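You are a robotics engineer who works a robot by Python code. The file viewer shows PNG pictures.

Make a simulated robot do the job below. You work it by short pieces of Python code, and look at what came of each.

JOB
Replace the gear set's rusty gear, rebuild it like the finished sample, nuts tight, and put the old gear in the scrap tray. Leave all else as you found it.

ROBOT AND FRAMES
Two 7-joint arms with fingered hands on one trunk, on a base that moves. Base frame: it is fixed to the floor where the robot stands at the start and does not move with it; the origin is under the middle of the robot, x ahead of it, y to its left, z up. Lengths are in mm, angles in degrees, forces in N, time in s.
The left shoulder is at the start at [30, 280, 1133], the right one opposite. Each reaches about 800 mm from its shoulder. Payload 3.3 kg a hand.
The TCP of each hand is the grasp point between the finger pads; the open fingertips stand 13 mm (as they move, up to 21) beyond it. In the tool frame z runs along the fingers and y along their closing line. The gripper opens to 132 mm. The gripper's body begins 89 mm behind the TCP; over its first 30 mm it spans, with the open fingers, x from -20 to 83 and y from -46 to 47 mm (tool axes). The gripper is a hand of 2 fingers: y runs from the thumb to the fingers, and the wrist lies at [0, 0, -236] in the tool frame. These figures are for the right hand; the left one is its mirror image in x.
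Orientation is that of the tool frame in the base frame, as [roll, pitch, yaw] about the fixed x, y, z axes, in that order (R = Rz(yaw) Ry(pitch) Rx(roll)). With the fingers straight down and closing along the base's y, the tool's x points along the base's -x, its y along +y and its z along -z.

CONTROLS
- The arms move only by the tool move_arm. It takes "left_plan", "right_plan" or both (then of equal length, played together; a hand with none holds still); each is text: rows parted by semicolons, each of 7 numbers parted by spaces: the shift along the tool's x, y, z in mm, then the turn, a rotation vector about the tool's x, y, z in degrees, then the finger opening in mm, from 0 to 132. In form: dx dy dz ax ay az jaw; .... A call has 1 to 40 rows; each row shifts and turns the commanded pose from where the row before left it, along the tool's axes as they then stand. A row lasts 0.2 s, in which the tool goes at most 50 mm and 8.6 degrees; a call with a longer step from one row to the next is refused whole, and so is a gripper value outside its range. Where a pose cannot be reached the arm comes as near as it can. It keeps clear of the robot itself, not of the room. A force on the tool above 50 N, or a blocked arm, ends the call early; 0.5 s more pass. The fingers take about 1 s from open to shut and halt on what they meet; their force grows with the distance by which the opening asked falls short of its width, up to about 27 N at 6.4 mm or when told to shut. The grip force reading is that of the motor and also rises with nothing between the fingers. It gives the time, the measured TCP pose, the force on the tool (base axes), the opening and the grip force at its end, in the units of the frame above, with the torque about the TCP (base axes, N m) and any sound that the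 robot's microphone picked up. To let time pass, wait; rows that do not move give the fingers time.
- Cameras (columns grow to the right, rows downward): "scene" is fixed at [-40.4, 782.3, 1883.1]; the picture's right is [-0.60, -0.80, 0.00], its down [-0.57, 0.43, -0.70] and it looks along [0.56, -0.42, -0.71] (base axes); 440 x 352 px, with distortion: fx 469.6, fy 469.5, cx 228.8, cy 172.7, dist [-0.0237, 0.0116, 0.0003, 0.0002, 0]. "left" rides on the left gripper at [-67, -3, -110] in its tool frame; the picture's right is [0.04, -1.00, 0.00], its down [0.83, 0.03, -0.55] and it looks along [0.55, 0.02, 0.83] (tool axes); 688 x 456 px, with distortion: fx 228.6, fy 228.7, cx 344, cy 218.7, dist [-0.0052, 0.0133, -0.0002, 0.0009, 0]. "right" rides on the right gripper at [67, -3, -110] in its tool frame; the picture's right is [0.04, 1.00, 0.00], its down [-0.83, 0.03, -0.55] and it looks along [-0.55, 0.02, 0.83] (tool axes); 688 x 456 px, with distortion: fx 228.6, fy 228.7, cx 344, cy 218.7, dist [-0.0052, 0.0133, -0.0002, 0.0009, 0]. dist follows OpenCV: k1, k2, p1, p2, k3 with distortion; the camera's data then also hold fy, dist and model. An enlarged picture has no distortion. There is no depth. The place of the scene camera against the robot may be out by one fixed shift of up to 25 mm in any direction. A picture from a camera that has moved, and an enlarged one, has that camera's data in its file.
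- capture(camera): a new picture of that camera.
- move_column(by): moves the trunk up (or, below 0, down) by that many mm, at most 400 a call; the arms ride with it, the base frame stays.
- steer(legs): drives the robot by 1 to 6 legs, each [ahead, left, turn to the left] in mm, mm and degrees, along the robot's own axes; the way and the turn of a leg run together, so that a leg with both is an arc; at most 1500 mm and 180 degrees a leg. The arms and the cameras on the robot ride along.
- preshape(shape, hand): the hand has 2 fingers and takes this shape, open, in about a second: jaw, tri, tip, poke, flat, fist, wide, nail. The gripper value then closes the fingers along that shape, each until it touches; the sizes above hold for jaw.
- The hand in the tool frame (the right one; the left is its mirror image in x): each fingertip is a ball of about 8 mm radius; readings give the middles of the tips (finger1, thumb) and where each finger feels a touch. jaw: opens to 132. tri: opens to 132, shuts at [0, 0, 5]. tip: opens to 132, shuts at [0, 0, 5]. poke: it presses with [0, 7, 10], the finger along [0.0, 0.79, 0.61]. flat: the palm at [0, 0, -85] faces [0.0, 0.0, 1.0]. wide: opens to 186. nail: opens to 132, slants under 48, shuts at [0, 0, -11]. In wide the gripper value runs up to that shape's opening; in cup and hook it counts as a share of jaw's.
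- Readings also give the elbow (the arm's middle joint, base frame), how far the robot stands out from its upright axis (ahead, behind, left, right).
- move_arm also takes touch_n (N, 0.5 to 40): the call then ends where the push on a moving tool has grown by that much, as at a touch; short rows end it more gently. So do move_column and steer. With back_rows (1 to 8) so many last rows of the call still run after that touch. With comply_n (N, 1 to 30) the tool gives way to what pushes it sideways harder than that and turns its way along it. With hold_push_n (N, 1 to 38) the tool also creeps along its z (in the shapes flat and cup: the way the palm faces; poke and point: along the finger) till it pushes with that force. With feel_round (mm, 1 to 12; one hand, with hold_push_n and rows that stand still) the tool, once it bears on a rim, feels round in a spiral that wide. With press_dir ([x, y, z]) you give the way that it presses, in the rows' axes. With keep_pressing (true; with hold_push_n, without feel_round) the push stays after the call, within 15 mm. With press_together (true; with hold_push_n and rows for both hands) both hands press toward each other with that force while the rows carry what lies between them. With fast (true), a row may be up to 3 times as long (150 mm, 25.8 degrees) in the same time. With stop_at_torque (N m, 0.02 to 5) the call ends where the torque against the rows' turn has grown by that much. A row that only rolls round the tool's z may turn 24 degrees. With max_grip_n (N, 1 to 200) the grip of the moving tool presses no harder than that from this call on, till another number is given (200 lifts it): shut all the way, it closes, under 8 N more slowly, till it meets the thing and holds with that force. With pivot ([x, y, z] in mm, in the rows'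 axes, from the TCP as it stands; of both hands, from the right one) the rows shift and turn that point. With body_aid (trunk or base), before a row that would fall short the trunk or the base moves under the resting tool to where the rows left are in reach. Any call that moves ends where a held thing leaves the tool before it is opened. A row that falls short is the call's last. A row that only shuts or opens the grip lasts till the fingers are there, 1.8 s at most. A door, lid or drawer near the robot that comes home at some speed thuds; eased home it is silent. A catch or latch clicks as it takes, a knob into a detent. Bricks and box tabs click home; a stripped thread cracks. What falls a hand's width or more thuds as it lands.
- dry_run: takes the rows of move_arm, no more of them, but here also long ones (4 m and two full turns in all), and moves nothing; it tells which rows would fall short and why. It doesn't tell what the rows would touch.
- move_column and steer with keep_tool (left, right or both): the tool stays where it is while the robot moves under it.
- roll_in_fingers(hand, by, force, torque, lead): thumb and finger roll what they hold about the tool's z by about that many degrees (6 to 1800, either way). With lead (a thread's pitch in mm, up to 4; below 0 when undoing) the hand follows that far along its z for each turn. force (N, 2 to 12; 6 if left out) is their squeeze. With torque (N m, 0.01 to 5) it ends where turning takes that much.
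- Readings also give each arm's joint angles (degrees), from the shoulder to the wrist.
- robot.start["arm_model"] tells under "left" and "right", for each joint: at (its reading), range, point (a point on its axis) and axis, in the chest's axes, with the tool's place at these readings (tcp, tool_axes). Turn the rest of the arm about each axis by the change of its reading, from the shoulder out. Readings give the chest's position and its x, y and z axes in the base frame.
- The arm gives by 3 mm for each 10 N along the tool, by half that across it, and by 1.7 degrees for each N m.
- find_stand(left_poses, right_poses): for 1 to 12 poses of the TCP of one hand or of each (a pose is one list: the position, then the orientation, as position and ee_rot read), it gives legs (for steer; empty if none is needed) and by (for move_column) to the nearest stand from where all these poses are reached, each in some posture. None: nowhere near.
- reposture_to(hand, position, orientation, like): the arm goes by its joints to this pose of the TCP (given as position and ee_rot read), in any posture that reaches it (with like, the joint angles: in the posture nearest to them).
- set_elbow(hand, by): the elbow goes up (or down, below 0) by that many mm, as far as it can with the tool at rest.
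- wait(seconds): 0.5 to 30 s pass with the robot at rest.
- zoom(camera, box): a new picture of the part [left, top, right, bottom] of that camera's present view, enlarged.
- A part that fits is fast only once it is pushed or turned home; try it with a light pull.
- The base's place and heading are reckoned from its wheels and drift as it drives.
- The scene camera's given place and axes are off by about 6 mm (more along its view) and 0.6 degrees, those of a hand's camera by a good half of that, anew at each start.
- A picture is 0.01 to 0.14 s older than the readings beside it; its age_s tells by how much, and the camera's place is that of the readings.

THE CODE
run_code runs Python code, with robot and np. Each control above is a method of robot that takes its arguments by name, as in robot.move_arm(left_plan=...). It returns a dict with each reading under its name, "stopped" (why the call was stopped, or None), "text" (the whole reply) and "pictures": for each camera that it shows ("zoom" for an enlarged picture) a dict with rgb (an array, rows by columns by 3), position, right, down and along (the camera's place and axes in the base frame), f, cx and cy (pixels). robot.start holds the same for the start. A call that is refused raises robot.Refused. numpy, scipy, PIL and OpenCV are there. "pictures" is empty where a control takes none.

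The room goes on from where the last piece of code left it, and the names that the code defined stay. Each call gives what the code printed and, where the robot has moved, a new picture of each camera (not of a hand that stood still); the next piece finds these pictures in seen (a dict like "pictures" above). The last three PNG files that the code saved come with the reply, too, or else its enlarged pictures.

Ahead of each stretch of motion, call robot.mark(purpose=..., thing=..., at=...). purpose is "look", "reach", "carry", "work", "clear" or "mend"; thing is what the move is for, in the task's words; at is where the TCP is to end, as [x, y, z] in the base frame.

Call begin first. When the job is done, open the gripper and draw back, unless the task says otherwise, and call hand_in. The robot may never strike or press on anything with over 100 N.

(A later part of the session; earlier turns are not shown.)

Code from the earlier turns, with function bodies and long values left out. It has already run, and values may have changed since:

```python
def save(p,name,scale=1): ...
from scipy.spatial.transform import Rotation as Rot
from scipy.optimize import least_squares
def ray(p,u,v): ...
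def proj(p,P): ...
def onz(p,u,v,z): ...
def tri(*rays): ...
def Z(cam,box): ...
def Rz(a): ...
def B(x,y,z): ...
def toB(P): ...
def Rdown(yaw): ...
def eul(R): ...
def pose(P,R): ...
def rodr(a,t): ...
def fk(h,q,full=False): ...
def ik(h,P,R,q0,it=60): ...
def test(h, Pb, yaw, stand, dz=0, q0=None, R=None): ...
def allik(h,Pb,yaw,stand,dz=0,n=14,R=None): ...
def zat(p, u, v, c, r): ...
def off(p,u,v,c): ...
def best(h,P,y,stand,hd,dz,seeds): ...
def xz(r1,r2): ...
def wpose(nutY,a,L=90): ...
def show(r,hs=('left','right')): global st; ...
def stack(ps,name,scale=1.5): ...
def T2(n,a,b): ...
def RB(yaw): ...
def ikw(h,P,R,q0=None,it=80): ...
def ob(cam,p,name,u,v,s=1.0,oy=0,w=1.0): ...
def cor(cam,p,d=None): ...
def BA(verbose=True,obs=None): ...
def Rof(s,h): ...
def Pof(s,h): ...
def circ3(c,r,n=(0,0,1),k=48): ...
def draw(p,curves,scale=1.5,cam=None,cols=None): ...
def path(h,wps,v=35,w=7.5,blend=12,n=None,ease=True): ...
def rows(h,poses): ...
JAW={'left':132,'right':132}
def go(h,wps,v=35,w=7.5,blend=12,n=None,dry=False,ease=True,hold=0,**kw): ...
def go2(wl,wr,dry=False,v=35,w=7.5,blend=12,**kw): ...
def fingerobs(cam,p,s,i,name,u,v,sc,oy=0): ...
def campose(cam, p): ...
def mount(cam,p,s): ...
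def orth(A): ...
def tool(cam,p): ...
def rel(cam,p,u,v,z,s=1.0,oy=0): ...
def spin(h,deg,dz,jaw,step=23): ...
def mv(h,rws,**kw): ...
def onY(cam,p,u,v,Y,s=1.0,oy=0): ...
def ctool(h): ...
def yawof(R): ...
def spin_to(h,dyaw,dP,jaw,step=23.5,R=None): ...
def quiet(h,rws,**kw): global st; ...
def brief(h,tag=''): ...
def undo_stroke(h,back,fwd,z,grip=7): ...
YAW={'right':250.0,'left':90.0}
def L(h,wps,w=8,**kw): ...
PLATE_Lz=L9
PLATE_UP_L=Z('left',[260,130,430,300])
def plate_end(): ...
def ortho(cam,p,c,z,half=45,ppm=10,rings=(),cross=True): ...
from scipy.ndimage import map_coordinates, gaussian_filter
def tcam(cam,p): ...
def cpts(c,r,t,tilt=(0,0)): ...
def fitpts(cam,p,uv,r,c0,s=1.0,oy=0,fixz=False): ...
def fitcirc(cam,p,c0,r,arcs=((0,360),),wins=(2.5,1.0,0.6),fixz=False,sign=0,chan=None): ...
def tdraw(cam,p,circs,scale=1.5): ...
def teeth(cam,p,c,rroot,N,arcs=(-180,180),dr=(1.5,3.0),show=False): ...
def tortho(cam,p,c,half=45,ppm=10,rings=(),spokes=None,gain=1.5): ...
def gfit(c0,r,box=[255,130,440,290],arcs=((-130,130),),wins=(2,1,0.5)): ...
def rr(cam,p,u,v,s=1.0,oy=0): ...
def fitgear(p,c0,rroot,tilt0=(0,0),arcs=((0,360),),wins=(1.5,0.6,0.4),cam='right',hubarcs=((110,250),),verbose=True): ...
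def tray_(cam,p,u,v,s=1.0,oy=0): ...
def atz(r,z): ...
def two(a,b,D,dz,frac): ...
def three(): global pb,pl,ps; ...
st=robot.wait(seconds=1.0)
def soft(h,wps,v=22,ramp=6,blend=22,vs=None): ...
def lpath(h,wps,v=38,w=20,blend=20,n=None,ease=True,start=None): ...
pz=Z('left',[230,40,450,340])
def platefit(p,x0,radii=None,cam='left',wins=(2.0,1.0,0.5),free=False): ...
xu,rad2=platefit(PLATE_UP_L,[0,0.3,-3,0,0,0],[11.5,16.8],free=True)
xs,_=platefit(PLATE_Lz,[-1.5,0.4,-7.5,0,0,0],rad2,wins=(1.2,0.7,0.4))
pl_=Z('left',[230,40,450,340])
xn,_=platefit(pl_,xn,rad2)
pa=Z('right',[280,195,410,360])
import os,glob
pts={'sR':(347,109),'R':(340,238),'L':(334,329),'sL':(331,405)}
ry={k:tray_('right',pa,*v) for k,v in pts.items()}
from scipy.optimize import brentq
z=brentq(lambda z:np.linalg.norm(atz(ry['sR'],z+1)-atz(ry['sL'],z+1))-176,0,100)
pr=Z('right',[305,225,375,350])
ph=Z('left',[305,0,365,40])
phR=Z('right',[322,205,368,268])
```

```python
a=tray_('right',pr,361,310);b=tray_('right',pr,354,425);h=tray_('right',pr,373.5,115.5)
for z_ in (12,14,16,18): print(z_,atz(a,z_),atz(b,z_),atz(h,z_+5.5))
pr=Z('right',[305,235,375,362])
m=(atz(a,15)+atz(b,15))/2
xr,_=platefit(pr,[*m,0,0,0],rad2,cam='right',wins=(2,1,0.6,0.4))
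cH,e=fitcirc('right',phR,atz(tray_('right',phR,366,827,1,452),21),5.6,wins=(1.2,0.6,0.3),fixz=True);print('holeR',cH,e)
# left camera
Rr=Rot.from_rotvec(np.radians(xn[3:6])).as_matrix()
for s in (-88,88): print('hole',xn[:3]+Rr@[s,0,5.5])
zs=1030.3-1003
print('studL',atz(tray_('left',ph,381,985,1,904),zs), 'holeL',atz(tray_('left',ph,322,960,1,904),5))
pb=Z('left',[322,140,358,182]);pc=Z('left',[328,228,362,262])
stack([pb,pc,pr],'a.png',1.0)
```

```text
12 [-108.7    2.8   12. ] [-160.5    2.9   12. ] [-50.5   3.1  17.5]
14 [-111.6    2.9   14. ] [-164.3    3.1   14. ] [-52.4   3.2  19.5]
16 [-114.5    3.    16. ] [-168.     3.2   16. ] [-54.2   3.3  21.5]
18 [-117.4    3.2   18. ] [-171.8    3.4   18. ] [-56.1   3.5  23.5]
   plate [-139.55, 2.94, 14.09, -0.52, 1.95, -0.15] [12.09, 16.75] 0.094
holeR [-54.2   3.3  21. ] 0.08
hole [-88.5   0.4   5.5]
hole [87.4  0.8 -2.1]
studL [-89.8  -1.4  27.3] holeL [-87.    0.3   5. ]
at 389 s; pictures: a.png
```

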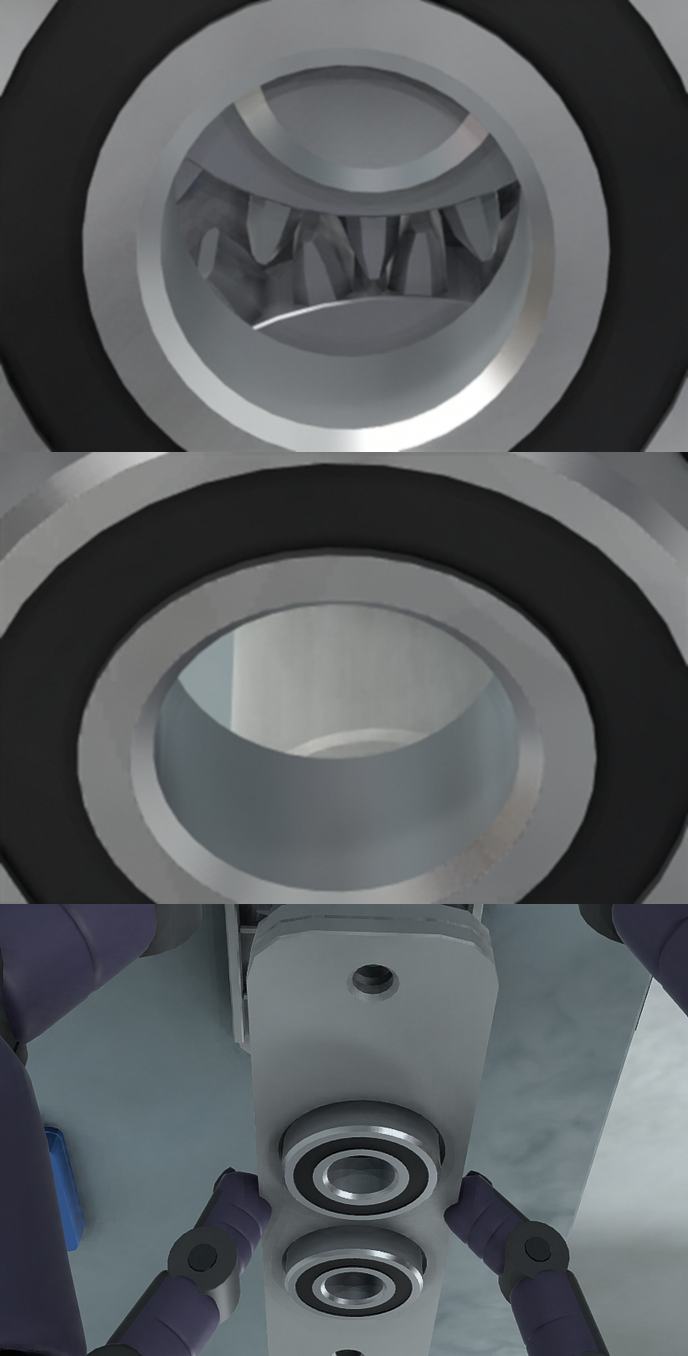

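```python
robot.mark(purpose='carry',thing='top plate',at=B(710,195,990).tolist())
r=quiet('left',['-0.3 -0.3 1 0 0 0 0','-0.5 -0.4 2 0 0 0.1 0','-0.5 -0.5 2 0 0 0 0','-0.3 -0.3 2 0 0 0 0','0 0 1 0 0 0 0'],touch_n=3)
brief('left')
pl_=Z('left',[260,130,430,300]);xn,_=platefit(pl_,xn,rad2)
pr=Z('right',[305,228,375,355]);xr,_=platefit(pr,xr+[-1.6,-1.5,8,0,0,0],rad2,cam='right',wins=(2,1,0.6,0.4))
ph=Z('left',[305,0,365,40]);phR=Z('right',[322,205,368,268]);pb=Z('left',[322,140,358,182])
stack([ph,pb,phR],'a.png',1.0)
```

```text
t 389.9 [ 710.7  194.8 1022.5] yaw 90 q7 4.0 F [ 0.5 -0.2 -3.4] Tz 0.04 open 46.9 gf 20.2 [[0.1, 26.8, 5.0], [0.3, -26.3, 4.8]] []
   plate [-0.75, 0.47, -4.02, -0.48, 2.39, 0.13] [12.09, 16.75] 0.034
   plate [-140.63, 1.34, 22.2, -0.49, 1.93, -0.23] [12.09, 16.75] 0.086
at 390 s; pictures: scene, left, a.png
```

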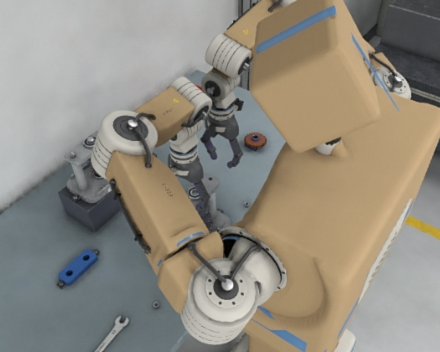

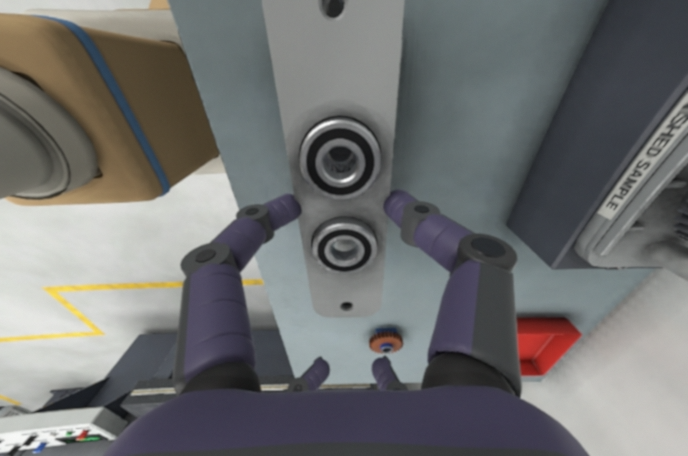

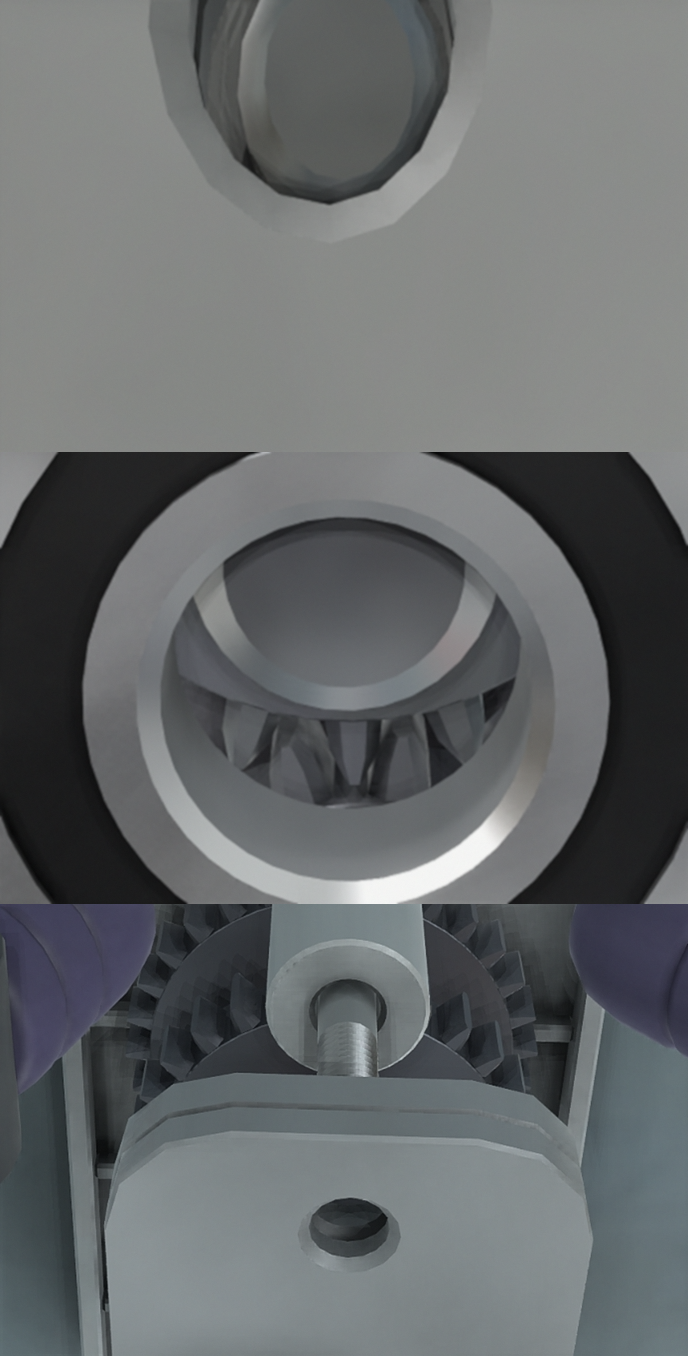

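```python
r=quiet('left',['0 0.2 1 0 0 0.2 0']+['0 0 1.5 0 0 0 0']*12+['0 0 2 0 0 0 0']*10,touch_n=4)
brief('left')
pl_=Z('left',[260,130,430,300]);xn,_=platefit(pl_,xn,rad2)
pr=Z('right',[300,195,380,335])
stack([pl_,pr],'a.png',1.0)
```

```text
STOP stopped in row 22 (left hand): the force on the tool changed by as much as was asked; the commanded pose now lies on the row's line, as far along as the tool got
 t 394.8 [709.4 194.2 990.9] yaw 90 q7 4.0 F [ 1.5  0.1 -2.6] Tz 0.0 open 47.5 gf 20.0 [[-0.3, 27.2, 5.6], [-0.8, -27.1, 3.3]] []
   plate [-0.62, -0.05, -3.96, -0.43, 0.51, 0.22] [12.09, 16.75] 0.045
at 395 s; pictures: scene, left, a.png
```

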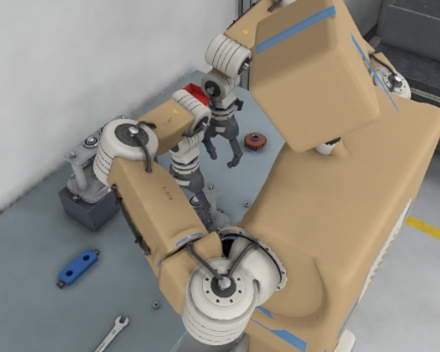

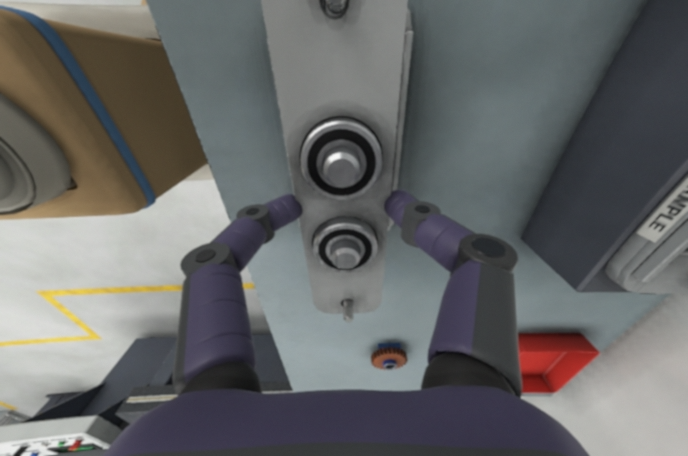

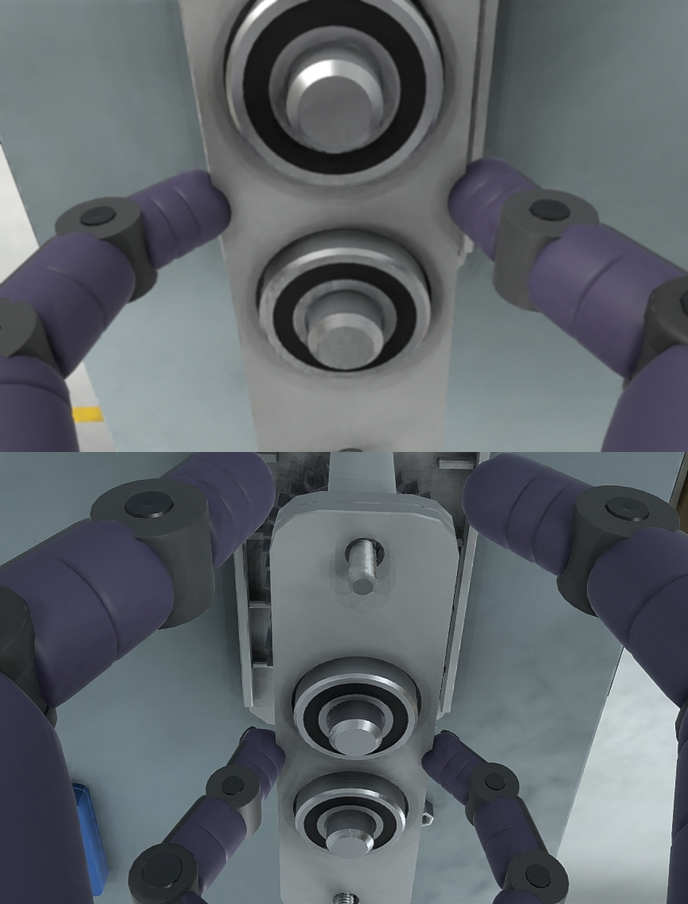

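```python
for nm,p,xx,uv in (('seat',PLATE_Lz,xs,((332,124),(344,360))),('now',pl_,xn,((336,114),(346,346)))):
    cs=[]
    for (u,v),sx in zip(uv,(-27.5,27.5)):
        r_=tray_('left',p,u,v);o,d=r_;t_=(xx[0]+sx-o[0])/d[0];c0=o+d*t_
        c,e=fitcirc('left',p,c0,6.3,wins=(0.8,0.4),fixz=True);t_=(xx[0]+sx-o[0])/(c-o)[0];cs.append(o+(c-o)*t_)
    print(nm,np.round(cs,2).tolist(),[round(c[2]-xx[2],2) for c in cs])
pr=Z('right',[305,222,375,340]);xr,_=platefit(pr,[-140.2,2,55,0,0,0],rad2,cam='right',wins=(1.5,1,0.6,0.4))
```

```text
seat [[-27.99, 0.1, -16.91], [27.01, 0.37, -17.35]] [np.float64(-8.75), np.float64(-9.19)]
now [[-28.12, -0.27, -12.79], [26.88, -0.05, -13.18]] [np.float64(-8.83), np.float64(-9.22)]
   plate [-136.76, 2.25, 50.24, 1.55, 1.01, -0.06] [12.09, 16.75] 0.138
at 395 s; pictures: 688_zoom.png
```

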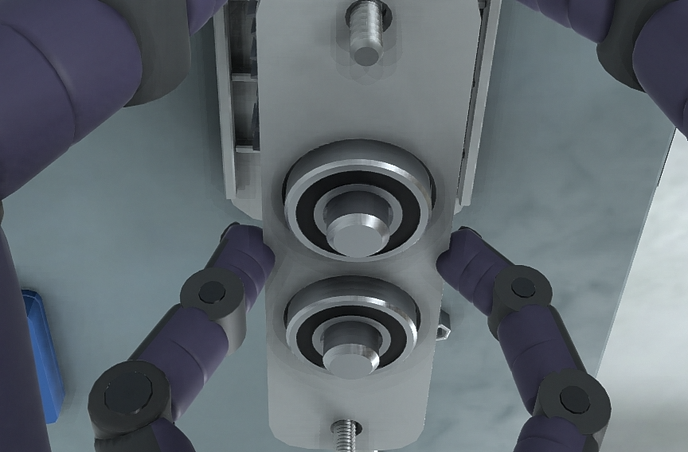

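```python
def LL(wl,wr,vl=30,vr=30,w=8,blend=18,**kw):
    global st
    a,_=lpath('left',wl,vl,w,blend);b,_=lpath('right',wr,vr,w,blend);n=max(len(a),len(b))
    a,ea=lpath('left',wl,vl,w,blend,n);b,eb=lpath('right',wr,vr,w,blend,n)
    st=robot.move_arm(left_plan='; '.join(a),right_plan='; '.join(b),**kw)
    if st['stopped']: print('STOP',st['stopped'])
    for h,rw,e in (('left',a,ea),('right',b,eb)):
        JAW[h]=float(rw[-1].split()[-1]);P,R=brief(h);y=yawof(R);YAW[h]=y+360*round((e[3]-y)/360)
    return st
robot.mark(purpose='clear',thing='top plate',at=B(709.4,194.2,1036).tolist())
st=robot.preshape(shape='tip',hand='left');JAW['left']=st['left_opening'];print(st['stopped'],st['left_opening'])
JAW['left']=min(132,JAW['left'])
robot.mark(purpose='reach',thing='nuts',at=B(660.2,11.7,896).tolist())
r=LL([(709.4,194.2,1040,90,110),(680,345,1036,112,50),(661.2,394.3,960,135,28),(661.2,394.3,896,135,26)],
     [(660.2,11.7,960,140,28),(660.2,11.7,896,140,26)])
pL=Z('left',[305,160,375,215]);pR=Z('right',[310,160,380,215]);stack([pL,pR],'a.png',1.0)
```

```text
None 131.2
 t 399.6 [663.8 396.5 896. ] yaw 134 q7 47.5 F [ 0.9 -0.4 -0.3] Tz 0.01 open 26.4 gf 0.1 None []
 t 399.6 [660.1  15.4 897.2] yaw 140 q7 -47.6 F [-1.4  0.1 -0.8] Tz -0.03 open 26.1 gf 0.0 None []
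at 400 s; pictures: scene, right, left, a.png
```

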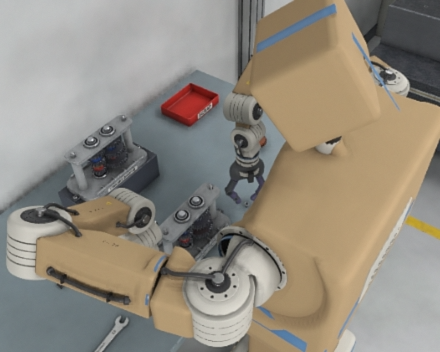

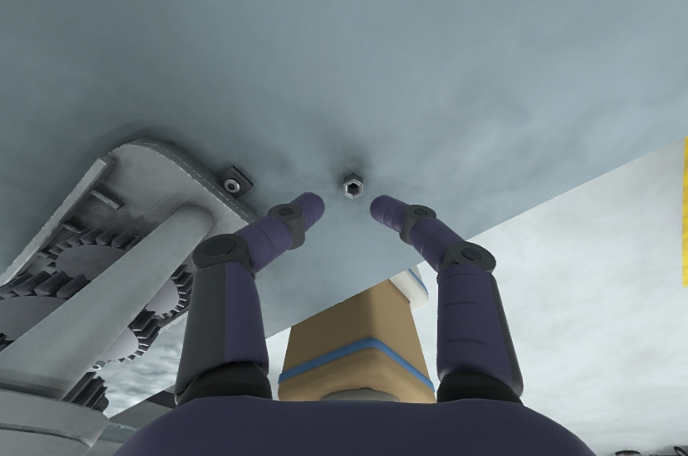

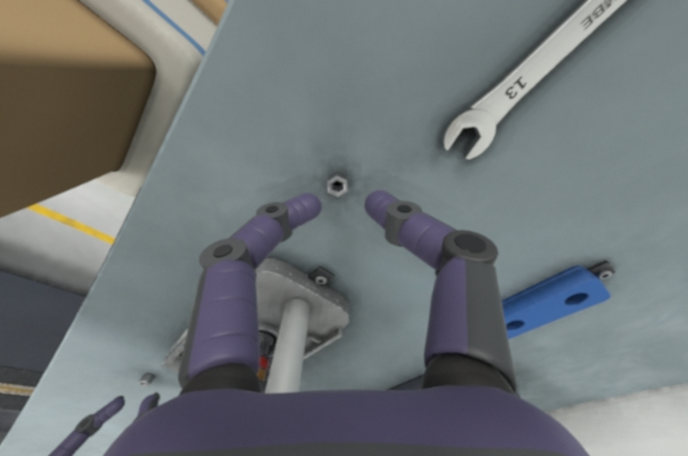

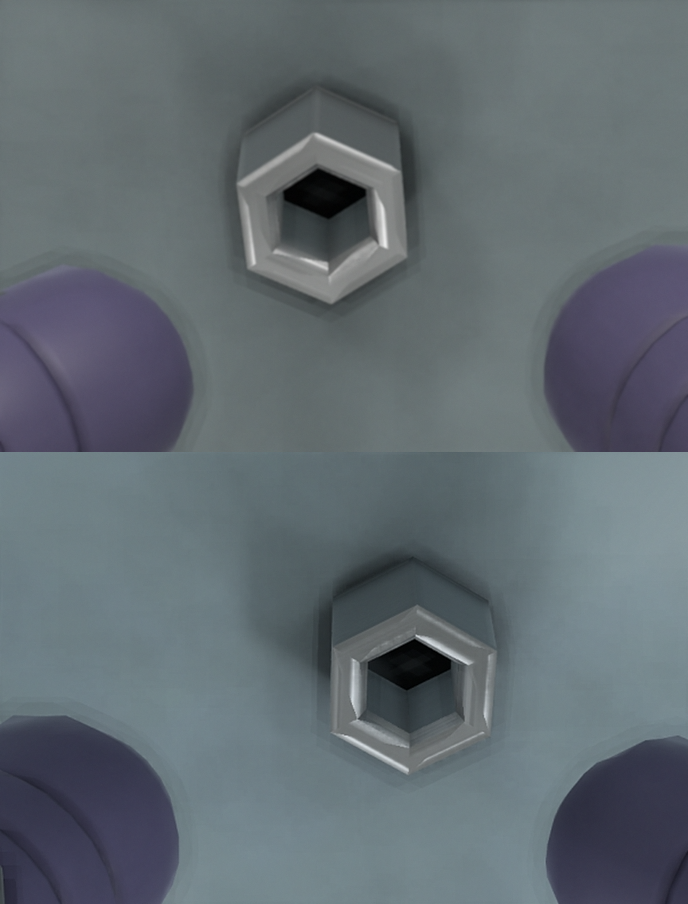

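```python
cL,e=fitpts('left',pL,[(314,132),(401,171),(407,257),(332,304),(247,268),(237,181)],7.5,[0,0,25]);print(cL,e)
cR,e=fitpts('right',pR,[(416,604),(496,651),(492,731),(409,773),(331,730),(335,648)],7.5,[0,0,26],oy=452);print(cR,e)
print(fitpts('left',pL,[(314,132),(401,171),(407,257),(332,304),(247,268),(237,181)],7.5,[0,0,25],fixz=True))
print(fitpts('right',pR,[(416,604),(496,651),(492,731),(409,773),(331,730),(335,648)],7.5,[0,0,26],oy=452,fixz=True))
print(st['left_fingertips'],st['right_fingertips'])
for h,p,a,b,oy in (('left',pL,(192,375),(545,372),0),('right',pR,(179,835),(547,858),452)):
    print(h,atz(tray_(h,p,*a,1,oy),6),atz(tray_(h,p,*b,1,oy),6))
```

```text
[-2.7  3.8 24.8] [ 0.  0. -0.  0. -0. -0.]
[ 0.9  4.3 27.9] [ 0.1 -0.1 -0.   0.   0.  -0.1]
(array([-2.6,  3.8, 25. ]), array([ 0. ,  0. , -0. ,  0.1, -0. , -0. ]))
(array([ 1.9,  4.2, 26. ]), array([-0. , -0.2, -0.1, -0.1, -0.1, -0.2]))
[[-0.6, 19.9, 6.1], [0.3, -21.1, 4.1]] [[-0.3, 21.0, 4.6], [-0.1, -21.5, 5.0]]
left [ 0.1 13.   6. ] [  0.9 -12.5   6. ]
right [ -0.3 -13.3   6. ] [-1.3 13.2  6. ]
at 400 s; pictures: none, as the robot has not moved
```

```python
def rowsd(d,jaw,fr): return ['%.2f %.2f %.2f 0 0 0 %.1f'%(d[0]*a,d[1]*a,d[2]*b,jaw) for a,b in fr]
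fr=[(.3,.15),(.4,.3),(.3,.3),(0,.17),(0,.08)]
st=robot.move_arm(left_plan='; '.join(rowsd([-2.7,3.8,19.5],23,fr)),right_plan='; '.join(rowsd([0.6,4.3,22.5],23,fr)),touch_n=3);JAW.update(left=23,right=23)
print(st['stopped']);brief('left');brief('right')
pL=Z('left',[305,180,385,235]);pR=Z('right',[308,180,388,235]);stack([pL,pR],'a.png',1.0)
```

```text
None
 t 401.3 [658.9 393.6 877. ] yaw 134 q7 46.6 F [ 0.4 -0.1 -0.1] Tz 0.0 open 22.5 gf 0.0 None []
 t 401.3 [659.9  11.9 874.4] yaw 140 q7 -50.5 F [-0.3  0.3 -0.8] Tz 0.02 open 24.4 gf 0.0 None []
at 401 s; pictures: scene, right, left, a.png
```

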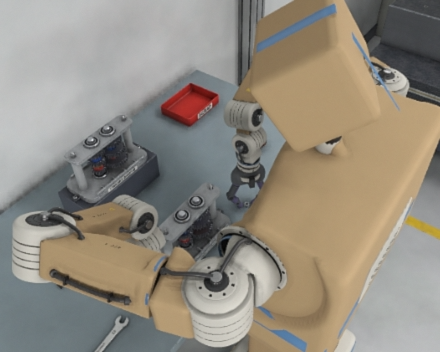

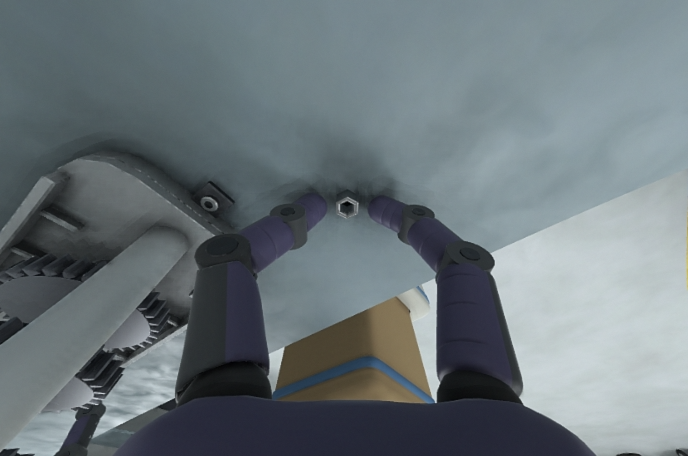

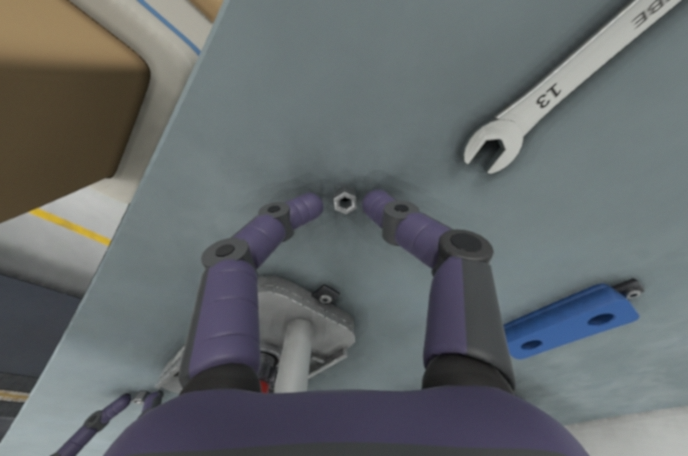

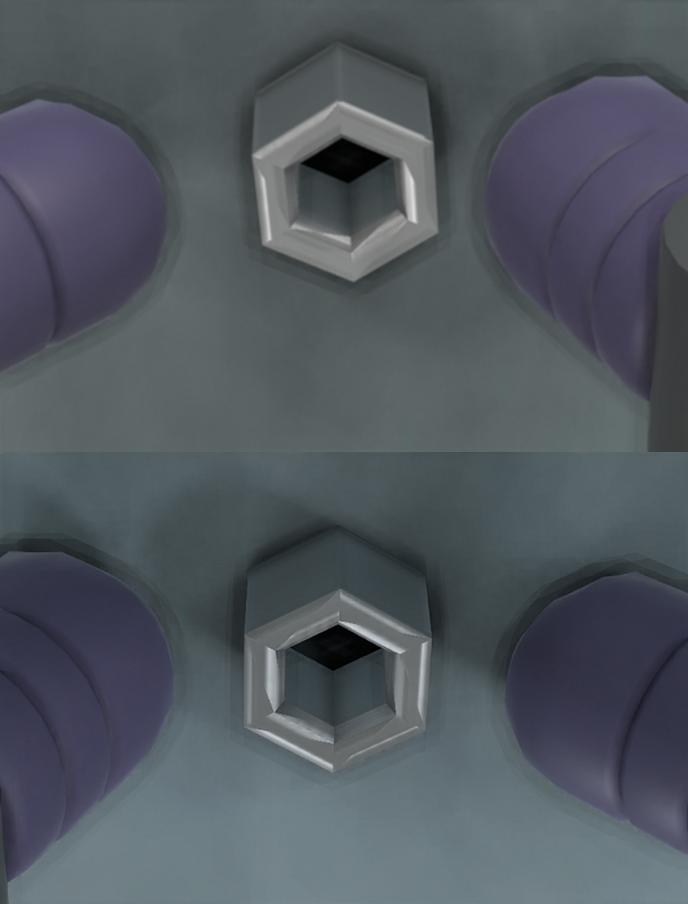

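```python
cL,e=fitpts('left',pL,[(339,101),(432,141),(439,233),(354,282),(263,246),(253,156)],7.5,[0,0,5]);print(cL,e)
cR,e=fitpts('right',pR,[(341,589),(431,637),(425,727),(333,771),(245,725),(246,637)],7.5,[0,0,5],oy=452);print(cR,e)
print(st['left_fingertips'],st['right_fingertips'])
for h,p in (('left',pL),('right',pR)):
    q=tcam(h,p);print(h,[np.round(proj(q,np.array([[0,s*12,5.0]]))[0]) for s in (-1,1)])
```

```text
[-0.1 -1.2  7. ] [ 0.1 -0.  -0.   0.   0.  -0.1]
[-0.4 -0.2  5.2] [ 0.   0.  -0.1  0.1  0.  -0.1]
[[-0.1, 19.0, 4.0], [0.5, -19.7, 4.8]] [[-0.4, 19.9, 5.3], [-0.3, -19.8, 4.6]]
left [np.float64(498.0), np.float64(163.0)]
right [np.float64(171.0), np.float64(508.0)]
at 401 s; pictures: none, as the robot has not moved
```

```python
r=quiet('right',['-0.4 -0.2 1.2 0 0 0 20','0 0 1 0 0 0 20']+['0 0 0.7 0 0 0 20']*3,touch_n=2.5);brief('right')
r=quiet('right',['0 0 0 0 0 0 20','0 0 0 0 0 0 0','0 0 0 0 0 0 0'],hold_push_n=3,max_grip_n=7);brief('right')
r=quiet('left',['-0.2 -0.7 1.5 0 0 0 19','0 -0.5 1.2 0 0 0 19']+['0 0 0.7 0 0 0 19']*5,touch_n=2.5);brief('left')
r=quiet('left',['0 0 0 0 0 0 19','0 0 0 0 0 0 0','0 0 0 0 0 0 0'],hold_push_n=3,max_grip_n=7);brief('left')
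pL=Z('left',[305,180,385,235]);pR=Z('right',[308,180,388,235]);stack([pL,pR],'a.png',1.0)
```

```text
STOP stopped in row 4 (right hand): the force on the tool changed by as much as was asked; the commanded pose now lies on the row's line, as far along as the tool got
 t 402.6 [658.6  12.4 874.2] yaw 140 q7 -50.4 F [ 1.2 -0.4  5.1] Tz -0.03 open 20.3 gf 0.2 [[-1.0, 16.5, 15.2], [-1.6, -21.5, 15.2]] []
 t 403.7 [658.5  12.  874.3] yaw 140 q7 -50.4 F [-0.6 -1.1  1.2] Tz -0.01 open 8.1 gf 6.6 [[1.0, 9.4, 8.6], [0.9, -7.5, 6.0]] []
STOP stopped in row 4 (left hand): the force on the tool changed by as much as was asked; the commanded pose now lies on the row's line, as far along as the tool got
 t 405.1 [659.3 395.4 875.8] yaw 134 q7 46.0 F [ 0.4 -0.4  0.2] Tz -0.01 open 19.8 gf 0.2 [[2.2, 16.4, 13.7], None] []
STOP stopped in row 1 (right hand): the held thing left the tool; the commanded pose is now the measured one
 t 405.8 [658.8 395.5 875.7] yaw 134 q7 45.9 F [ 1.2 -0.6  0.7] Tz -0.04 open 19.9 gf 0.2 [[2.3, 16.0, 14.2], None] []
at 406 s; pictures: scene, right, left, a.png
```

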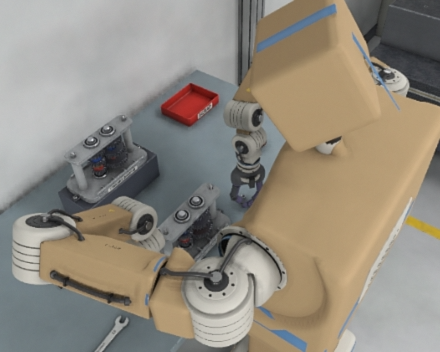

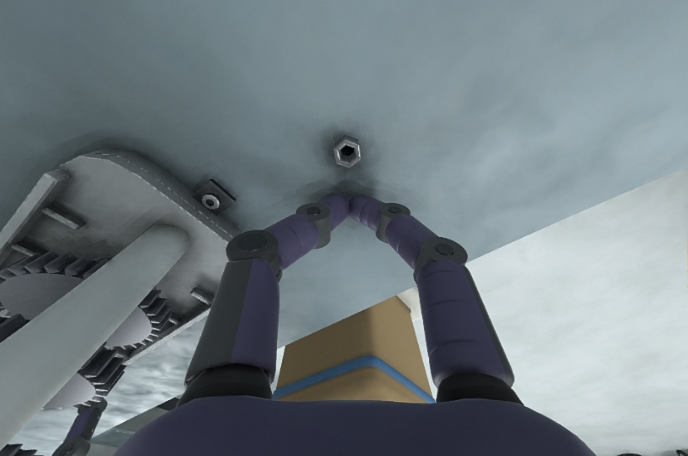

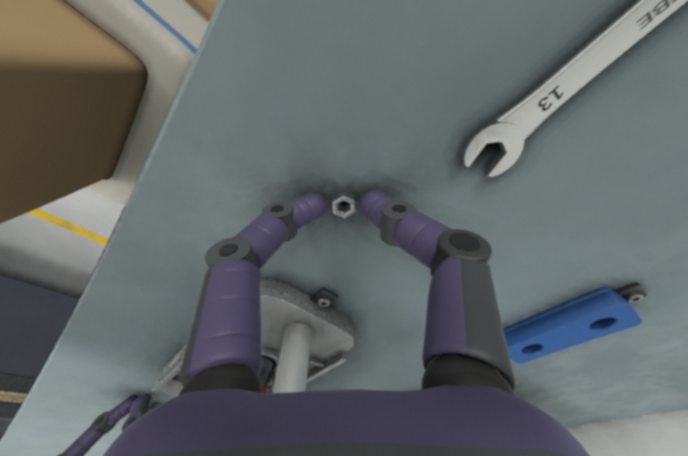

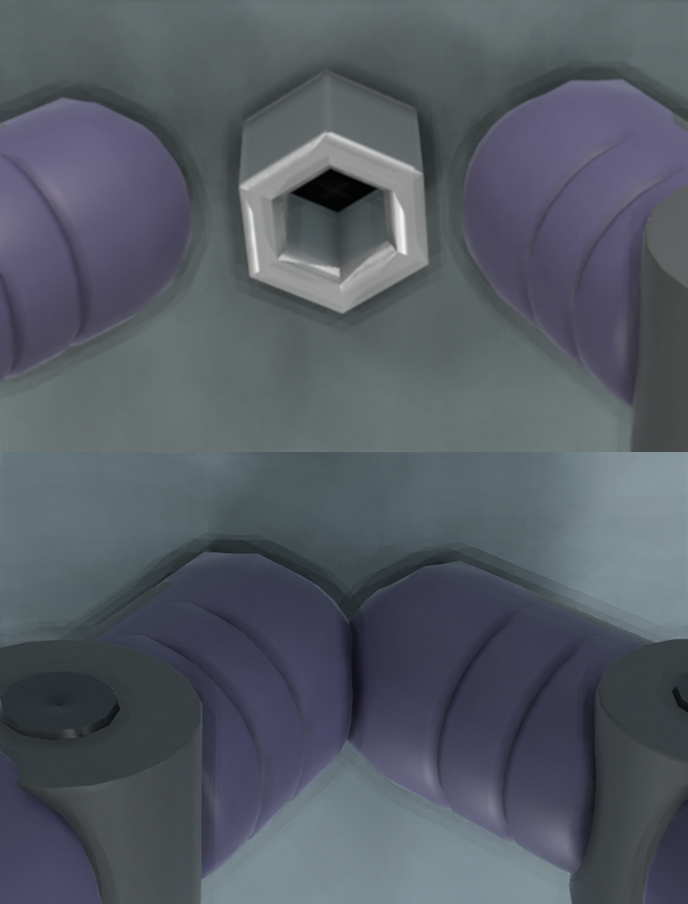

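```python
cL,e=fitpts('left',pL,[(330,132),(421,171),(428,264),(342,313),(250,277),(240,187)],7.5,[0,0,5]);print(cL,e)
print(fitpts('left',pL,[(330,132),(421,171),(428,264),(342,313),(250,277),(240,187)],7.5,[0,0,3.5],fixz=True))
pR=Z('right',[310,125,386,180])
print(st['left_fingertips'],st['right_fingertips'])
```

```text
[ 0.9 -0.3  4.4] [ 0.1  0.  -0.   0.   0.1 -0.1]
(array([ 0.4, -0.3,  3.5]), array([ 0. , -0.1, -0.1, -0.1, -0. , -0.1]))
[[0.2, 16.9, 5.2], [0.1, -18.7, 4.4]] [[-0.6, 7.8, 5.9], [-0.2, -5.9, 4.9]]
at 406 s; pictures: 717_zoom.png
```

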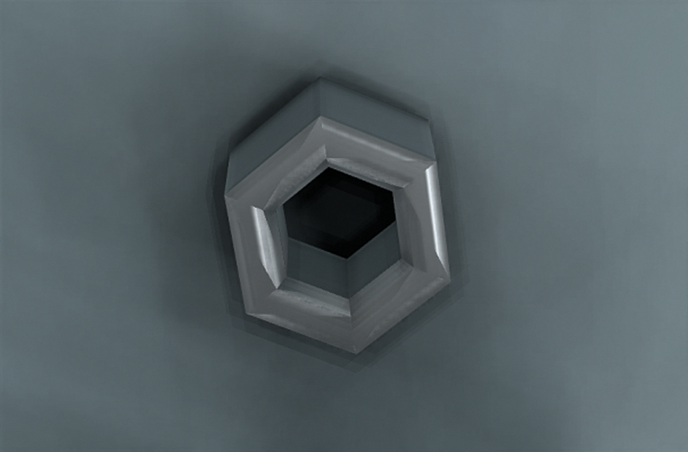

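```python
V=[(321,114),(436,162),(451,279),(356,354),(246,313),(224,196)]
cR,e=fitpts('right',pR,V,7.5,[29,0,3]);print(cR,e)
print([round(float(np.degrees(np.arctan2(*(atz(tray_('right',pR,*v),cR[2])-cR)[1::-1]))),1) for v in V])
pF=Z('right',[328,192,368,222]);
def tipfit(cam,p,uv,c0,r=8,oy=0):
    rs=[tray_(cam,p,u,v,1,oy) for u,v in uv]
    def res(c): return [np.linalg.norm(np.cross(c-o,d/np.linalg.norm(d)))-r for o,d in rs]
    so=least_squares(res,c0);return so.x
for z_ in (4,5,6,7): print(z_,atz(tray_('left',pL,191,210),z_),atz(tray_('left',pL,465,205),z_))
VL=[(330,132),(421,171),(428,264),(342,313),(250,277),(240,187)]
print([round(float(np.degrees(np.arctan2(*(atz(tray_('left',pL,*v),cL[2])-cL)[1::-1]))),1) for v in VL])
```

```text
[31.8 -1.6  4.5] [ 0.1 -0.  -0.   0.  -0.  -0. ]
[-10.6, 49.2, 107.8, 168.8, -131.4, -71.7]
4 [-1.   9.8  4. ] [-0.6 -9.6  4. ]
5 [-0.4  9.9  5. ] [-0.  -9.6  5. ]
6 [ 0.2 10.1  6. ] [ 0.5 -9.7  6. ]
7 [ 0.7 10.2  7. ] [ 1.1 -9.7  7. ]
[179.7, -124.2, -62.0, -1.6, 57.2, 117.7]
at 406 s; pictures: 718_zoom.png
```

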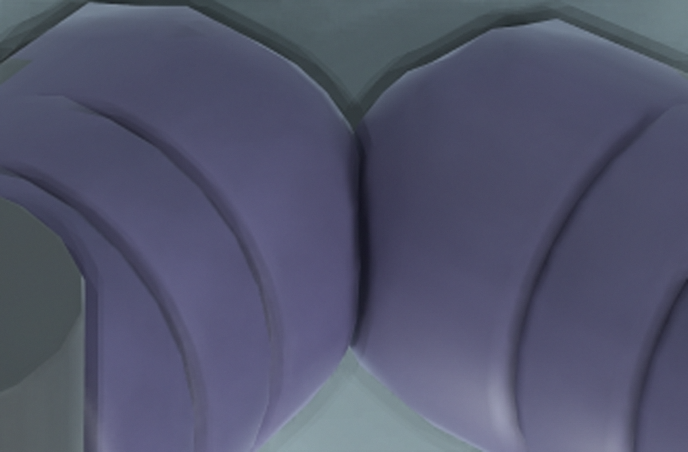

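```python
for z_ in (5,6,6.5,7): print(atz(tray_('right',pF,354,237),z_))
robot.mark(purpose='reach',thing='left nut',at=B(659,395.5,875).tolist())
r=quiet('left',['0.3 -0.3 0.3 0 0 -2 19.5','0 0 0 0 0 0 0','0 0 0 0 0 0 0'],max_grip_n=3);brief('left')
pL=Z('left',[305,180,385,235]);print(st['left_fingertips'])
```

```text
[-0.   0.7  5. ]
[-0.6  0.7  6. ]
[-0.9  0.7  6.5]
[-1.2  0.8  7. ]
 t 406.9 [660.4 395.2 873.8] yaw 136 q7 47.4 F [-1.3  0.2  3. ] Tz 0.01 open 13.5 gf 2.8 [[1.3, 8.9, 6.9], [0.9, -10.7, 9.3]] []
[[-0.1, 14.5, 5.3], [0.4, -14.6, 4.1]]
at 407 s; pictures: scene, left, 721_zoom.png
```

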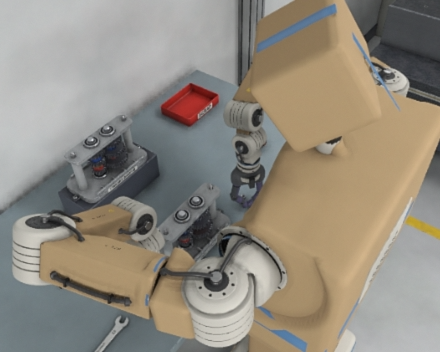

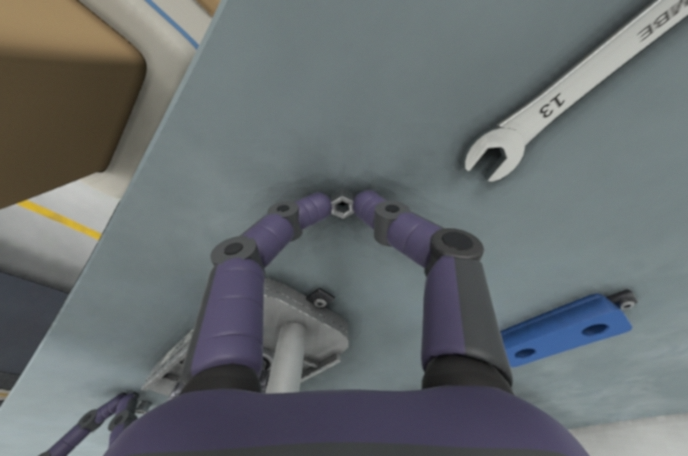

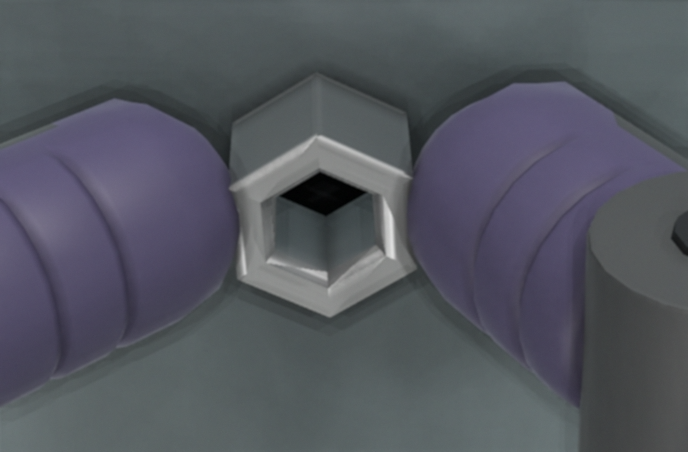

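```python
robot.mark(purpose='carry',thing='left nut',at=B(712.2,283.3,1030).tolist())
r=L('left',[(662,392,930,150,0),(685,350,1040,200,0),(712.2,283.3,1040,236,0),(712.2,283.3,1031,240,0)],v=26,blend=16,ease=3)
pL=Z('left',[305,160,385,225]);print(st["left joints allow a turn about the tool's z of"] if "left joints allow a turn about the tool's z of" in st else '')
```

```text
t 411.4 [ 710.4  284.3 1033. ] yaw -120 q7 157.0 F [-0.4 -0.3 -0.9] Tz 0.0 open 12.7 gf 2.4 [[1.7, 8.2, 5.6], [2.2, -6.6, 5.5]] []
[290.0, -10.0]
at 411 s; pictures: scene, left, 726_zoom.png
```

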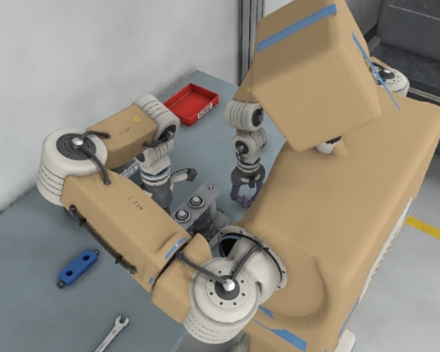

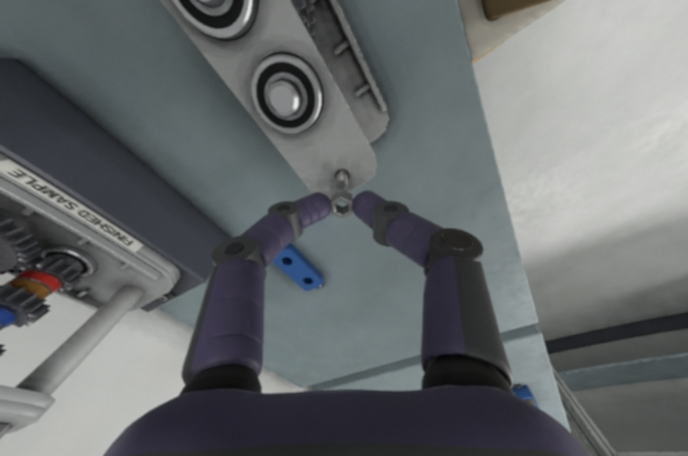

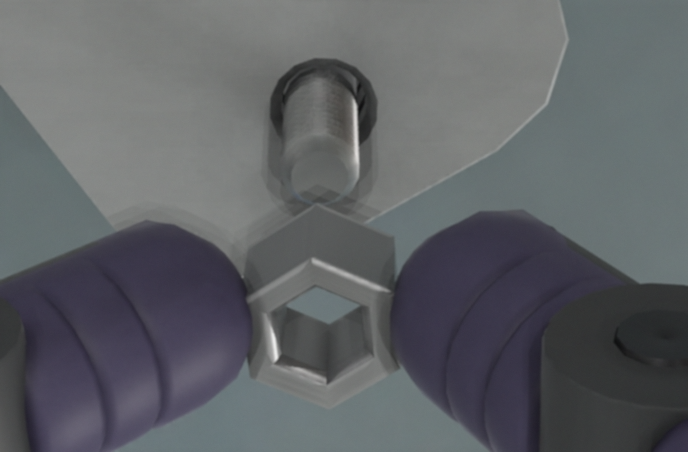

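```python
def hexfit(cam,p,top,bot=(),botidx=(),c0=(0,0,4),oy=0):
    q=tcam(cam,p)
    cc,_=fitpts(cam,p,top,7.5,c0,oy=oy);a0=np.arctan2(*(atz(tray_(cam,p,*top[0],1,oy),cc[2])-cc)[1::-1]);a1=np.arctan2(*(atz(tray_(cam,p,*top[1],1,oy),cc[2])-cc)[1::-1])
    sg=np.sign(np.sin(a1-a0))
    def model(y):
        Rr=Rot.from_rotvec(np.radians([y[3],y[4],0])).as_matrix();t=y[5]+sg*np.arange(6)*np.pi/3
        T=np.c_[7.5*np.cos(t),7.5*np.sin(t),0*t];return y[:3]+np.vstack([T,T[list(botidx)]+[0,0,10]])@Rr.T,y[:3]+Rr@[0,0,10]
    obs=np.array(list(top)+list(bot),float)-[0,oy]
    so=least_squares(lambda y:(proj(q,model(y)[0])-obs).ravel(),np.r_[cc,0,0,a0]);y=so.x
    print('   nut',np.round(y[:5],2).tolist(),'phase',round(np.degrees(y[5]),1),'bottom',np.round(model(y)[1],2).tolist(),'rms',round(float(np.std(so.fun)),1));return y,model(y)[1]
y,nb=hexfit('left',pL,[(313,258),(392,290),(399,370),(329,408),(251,377),(247,298)],[(317,205),(395,238),(246,247)],(0,1,5))
pb=Z('left',[235,45,340,150])
c0=atz(tray_('left',pb,340,222),37)
cb,e=fitcirc('left',pb,c0,16.75,wins=(2.5,1,0.5),sign=1);print(cb,e)
for dz in (-1,0,1): print(atz(tray_('left',pL,323,176),cb[2]-7.9+dz))
print(fitpts('left',pL,[(323,57),(377,105),(270,110),(360,70),(286,72)],5.6,[0,0,cb[2]+6.5],fixz=True))
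```

```text
nut [2.39, 1.03, 6.18, 0.7, 1.33] phase 178.1 bottom [2.63, 0.91, 16.17] rms 2.0
[-54.6  30.8  36.2] 0.02
[-2.5  0.8 27.3]
[-2.   0.9 28.3]
[-1.5  0.9 29.3]
(array([-2.7,  0.8, 42.7]), array([ 0. , -0.1, -0. ,  0. , -0.1]))
at 411 s; pictures: 728_zoom.png
```

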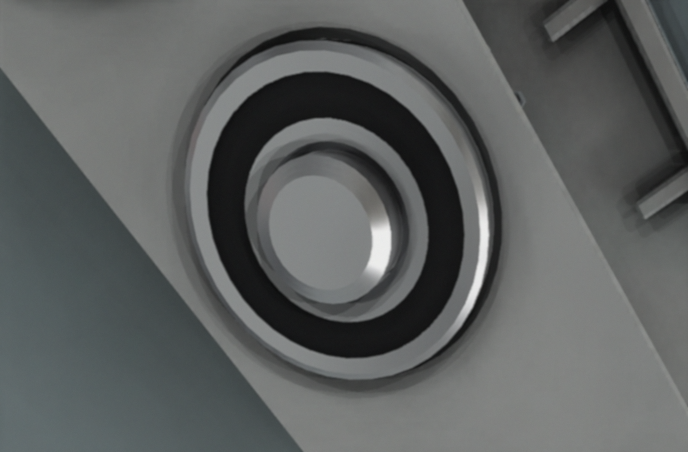

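```python
r=quiet('left',['-1.8 0 2 0 0 0 0','-1.8 0 4 0 0 0 0','-0.8 0 3 0 0 0 0','0 0 1 0 0 0 0'],touch_n=2);brief('left')
pb=Z('left',[230,50,340,160])
cb,e=fitcirc('left',pb,cb+[4.4,0,-10],16.75,wins=(2.5,1,0.5),sign=1);print(cb,e)
pL=Z('left',[315,172,371,222])
```

```text
t 412.7 [ 710.3  280.  1021.9] yaw -120 q7 157.4 F [-0.2 -0.  -0.1] Tz -0.01 open 12.7 gf 3.2 [[1.9, 8.4, 5.3], [1.0, -7.2, 4.9]] []
[-49.2  30.2  25.8] 0.02
at 413 s; pictures: scene, left, 731_zoom.png, 732_zoom.png
```

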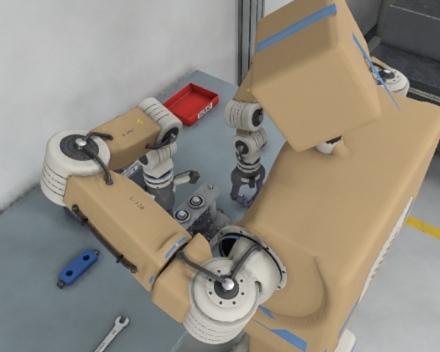

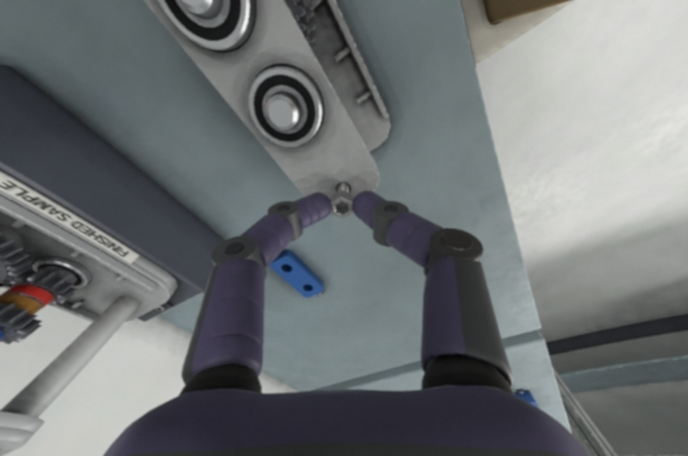

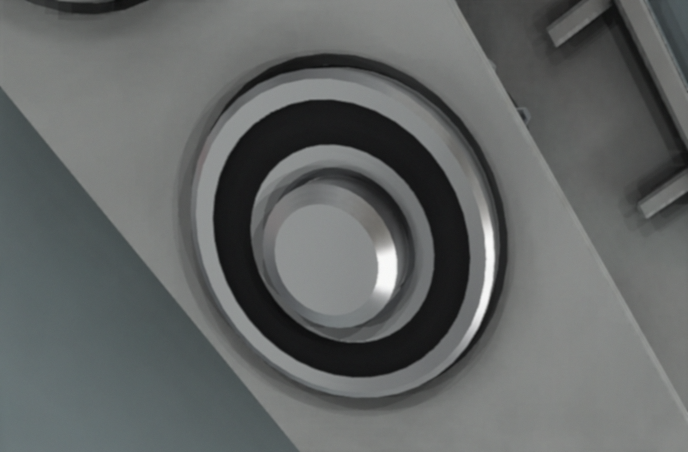

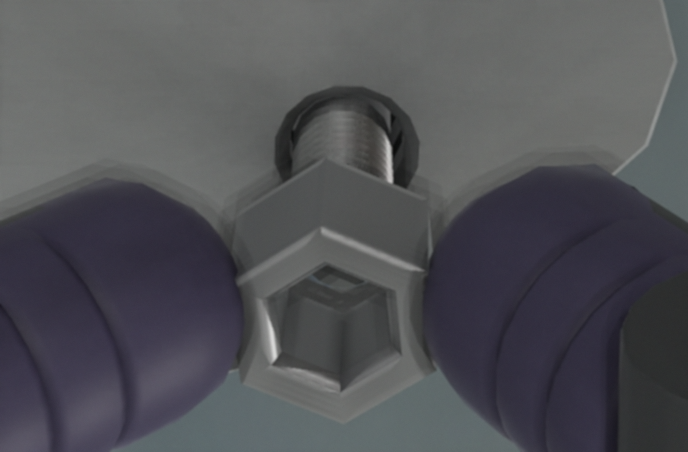

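```python
y,nb=hexfit('left',pL,[(322,227),(425,270),(434,371),(344,421),(243,382),(237,283)],[(327,158),(428,203),(237,212)],(0,1,5))
S=cb+np.array([52.6,-29.9,-7.9]);print(S,S-nb)
d=np.clip((S-nb)[:2],-1.5,1.5)
r=quiet('left',['%.2f %.2f 0.3 0 0 0 0'%tuple(d)]+['0 0 1 0 0 0 0']*14,touch_n=1.5);brief('left')
pb=Z('left',[225,55,340,170])
dz=1021.9-toB(ctool('left')[0])[2]
cb2,e=fitcirc('left',pb,cb+[-d[0],-d[1],-dz],16.75,wins=(2.5,1,0.5),sign=1);print(cb2,e)
pL=Z('left',[315,176,371,226])
```

```text
nut [2.85, 1.02, 6.85, 0.78, 0.73] phase 177.8 bottom [2.98, 0.88, 16.85] rms 2.2
[ 3.4  0.3 17.9] [ 0.4 -0.6  1.1]
STOP stopped in row 15 (left hand): the force on the tool changed by as much as was asked; the commanded pose now lies on the row's line, as far along as the tool got
 t 416.3 [ 709.3  281.5 1006.6] yaw -120 q7 157.1 F [-1.7  0.4  0. ] Tz 0.0 open 9.3 gf 3.2 [[2.4, 6.7, 4.6], [1.3, -6.7, 5.8]] []
[-50.9  30.   11.9] 0.03
at 416 s; pictures: scene, left, 736_zoom.png, 738_zoom.png
```

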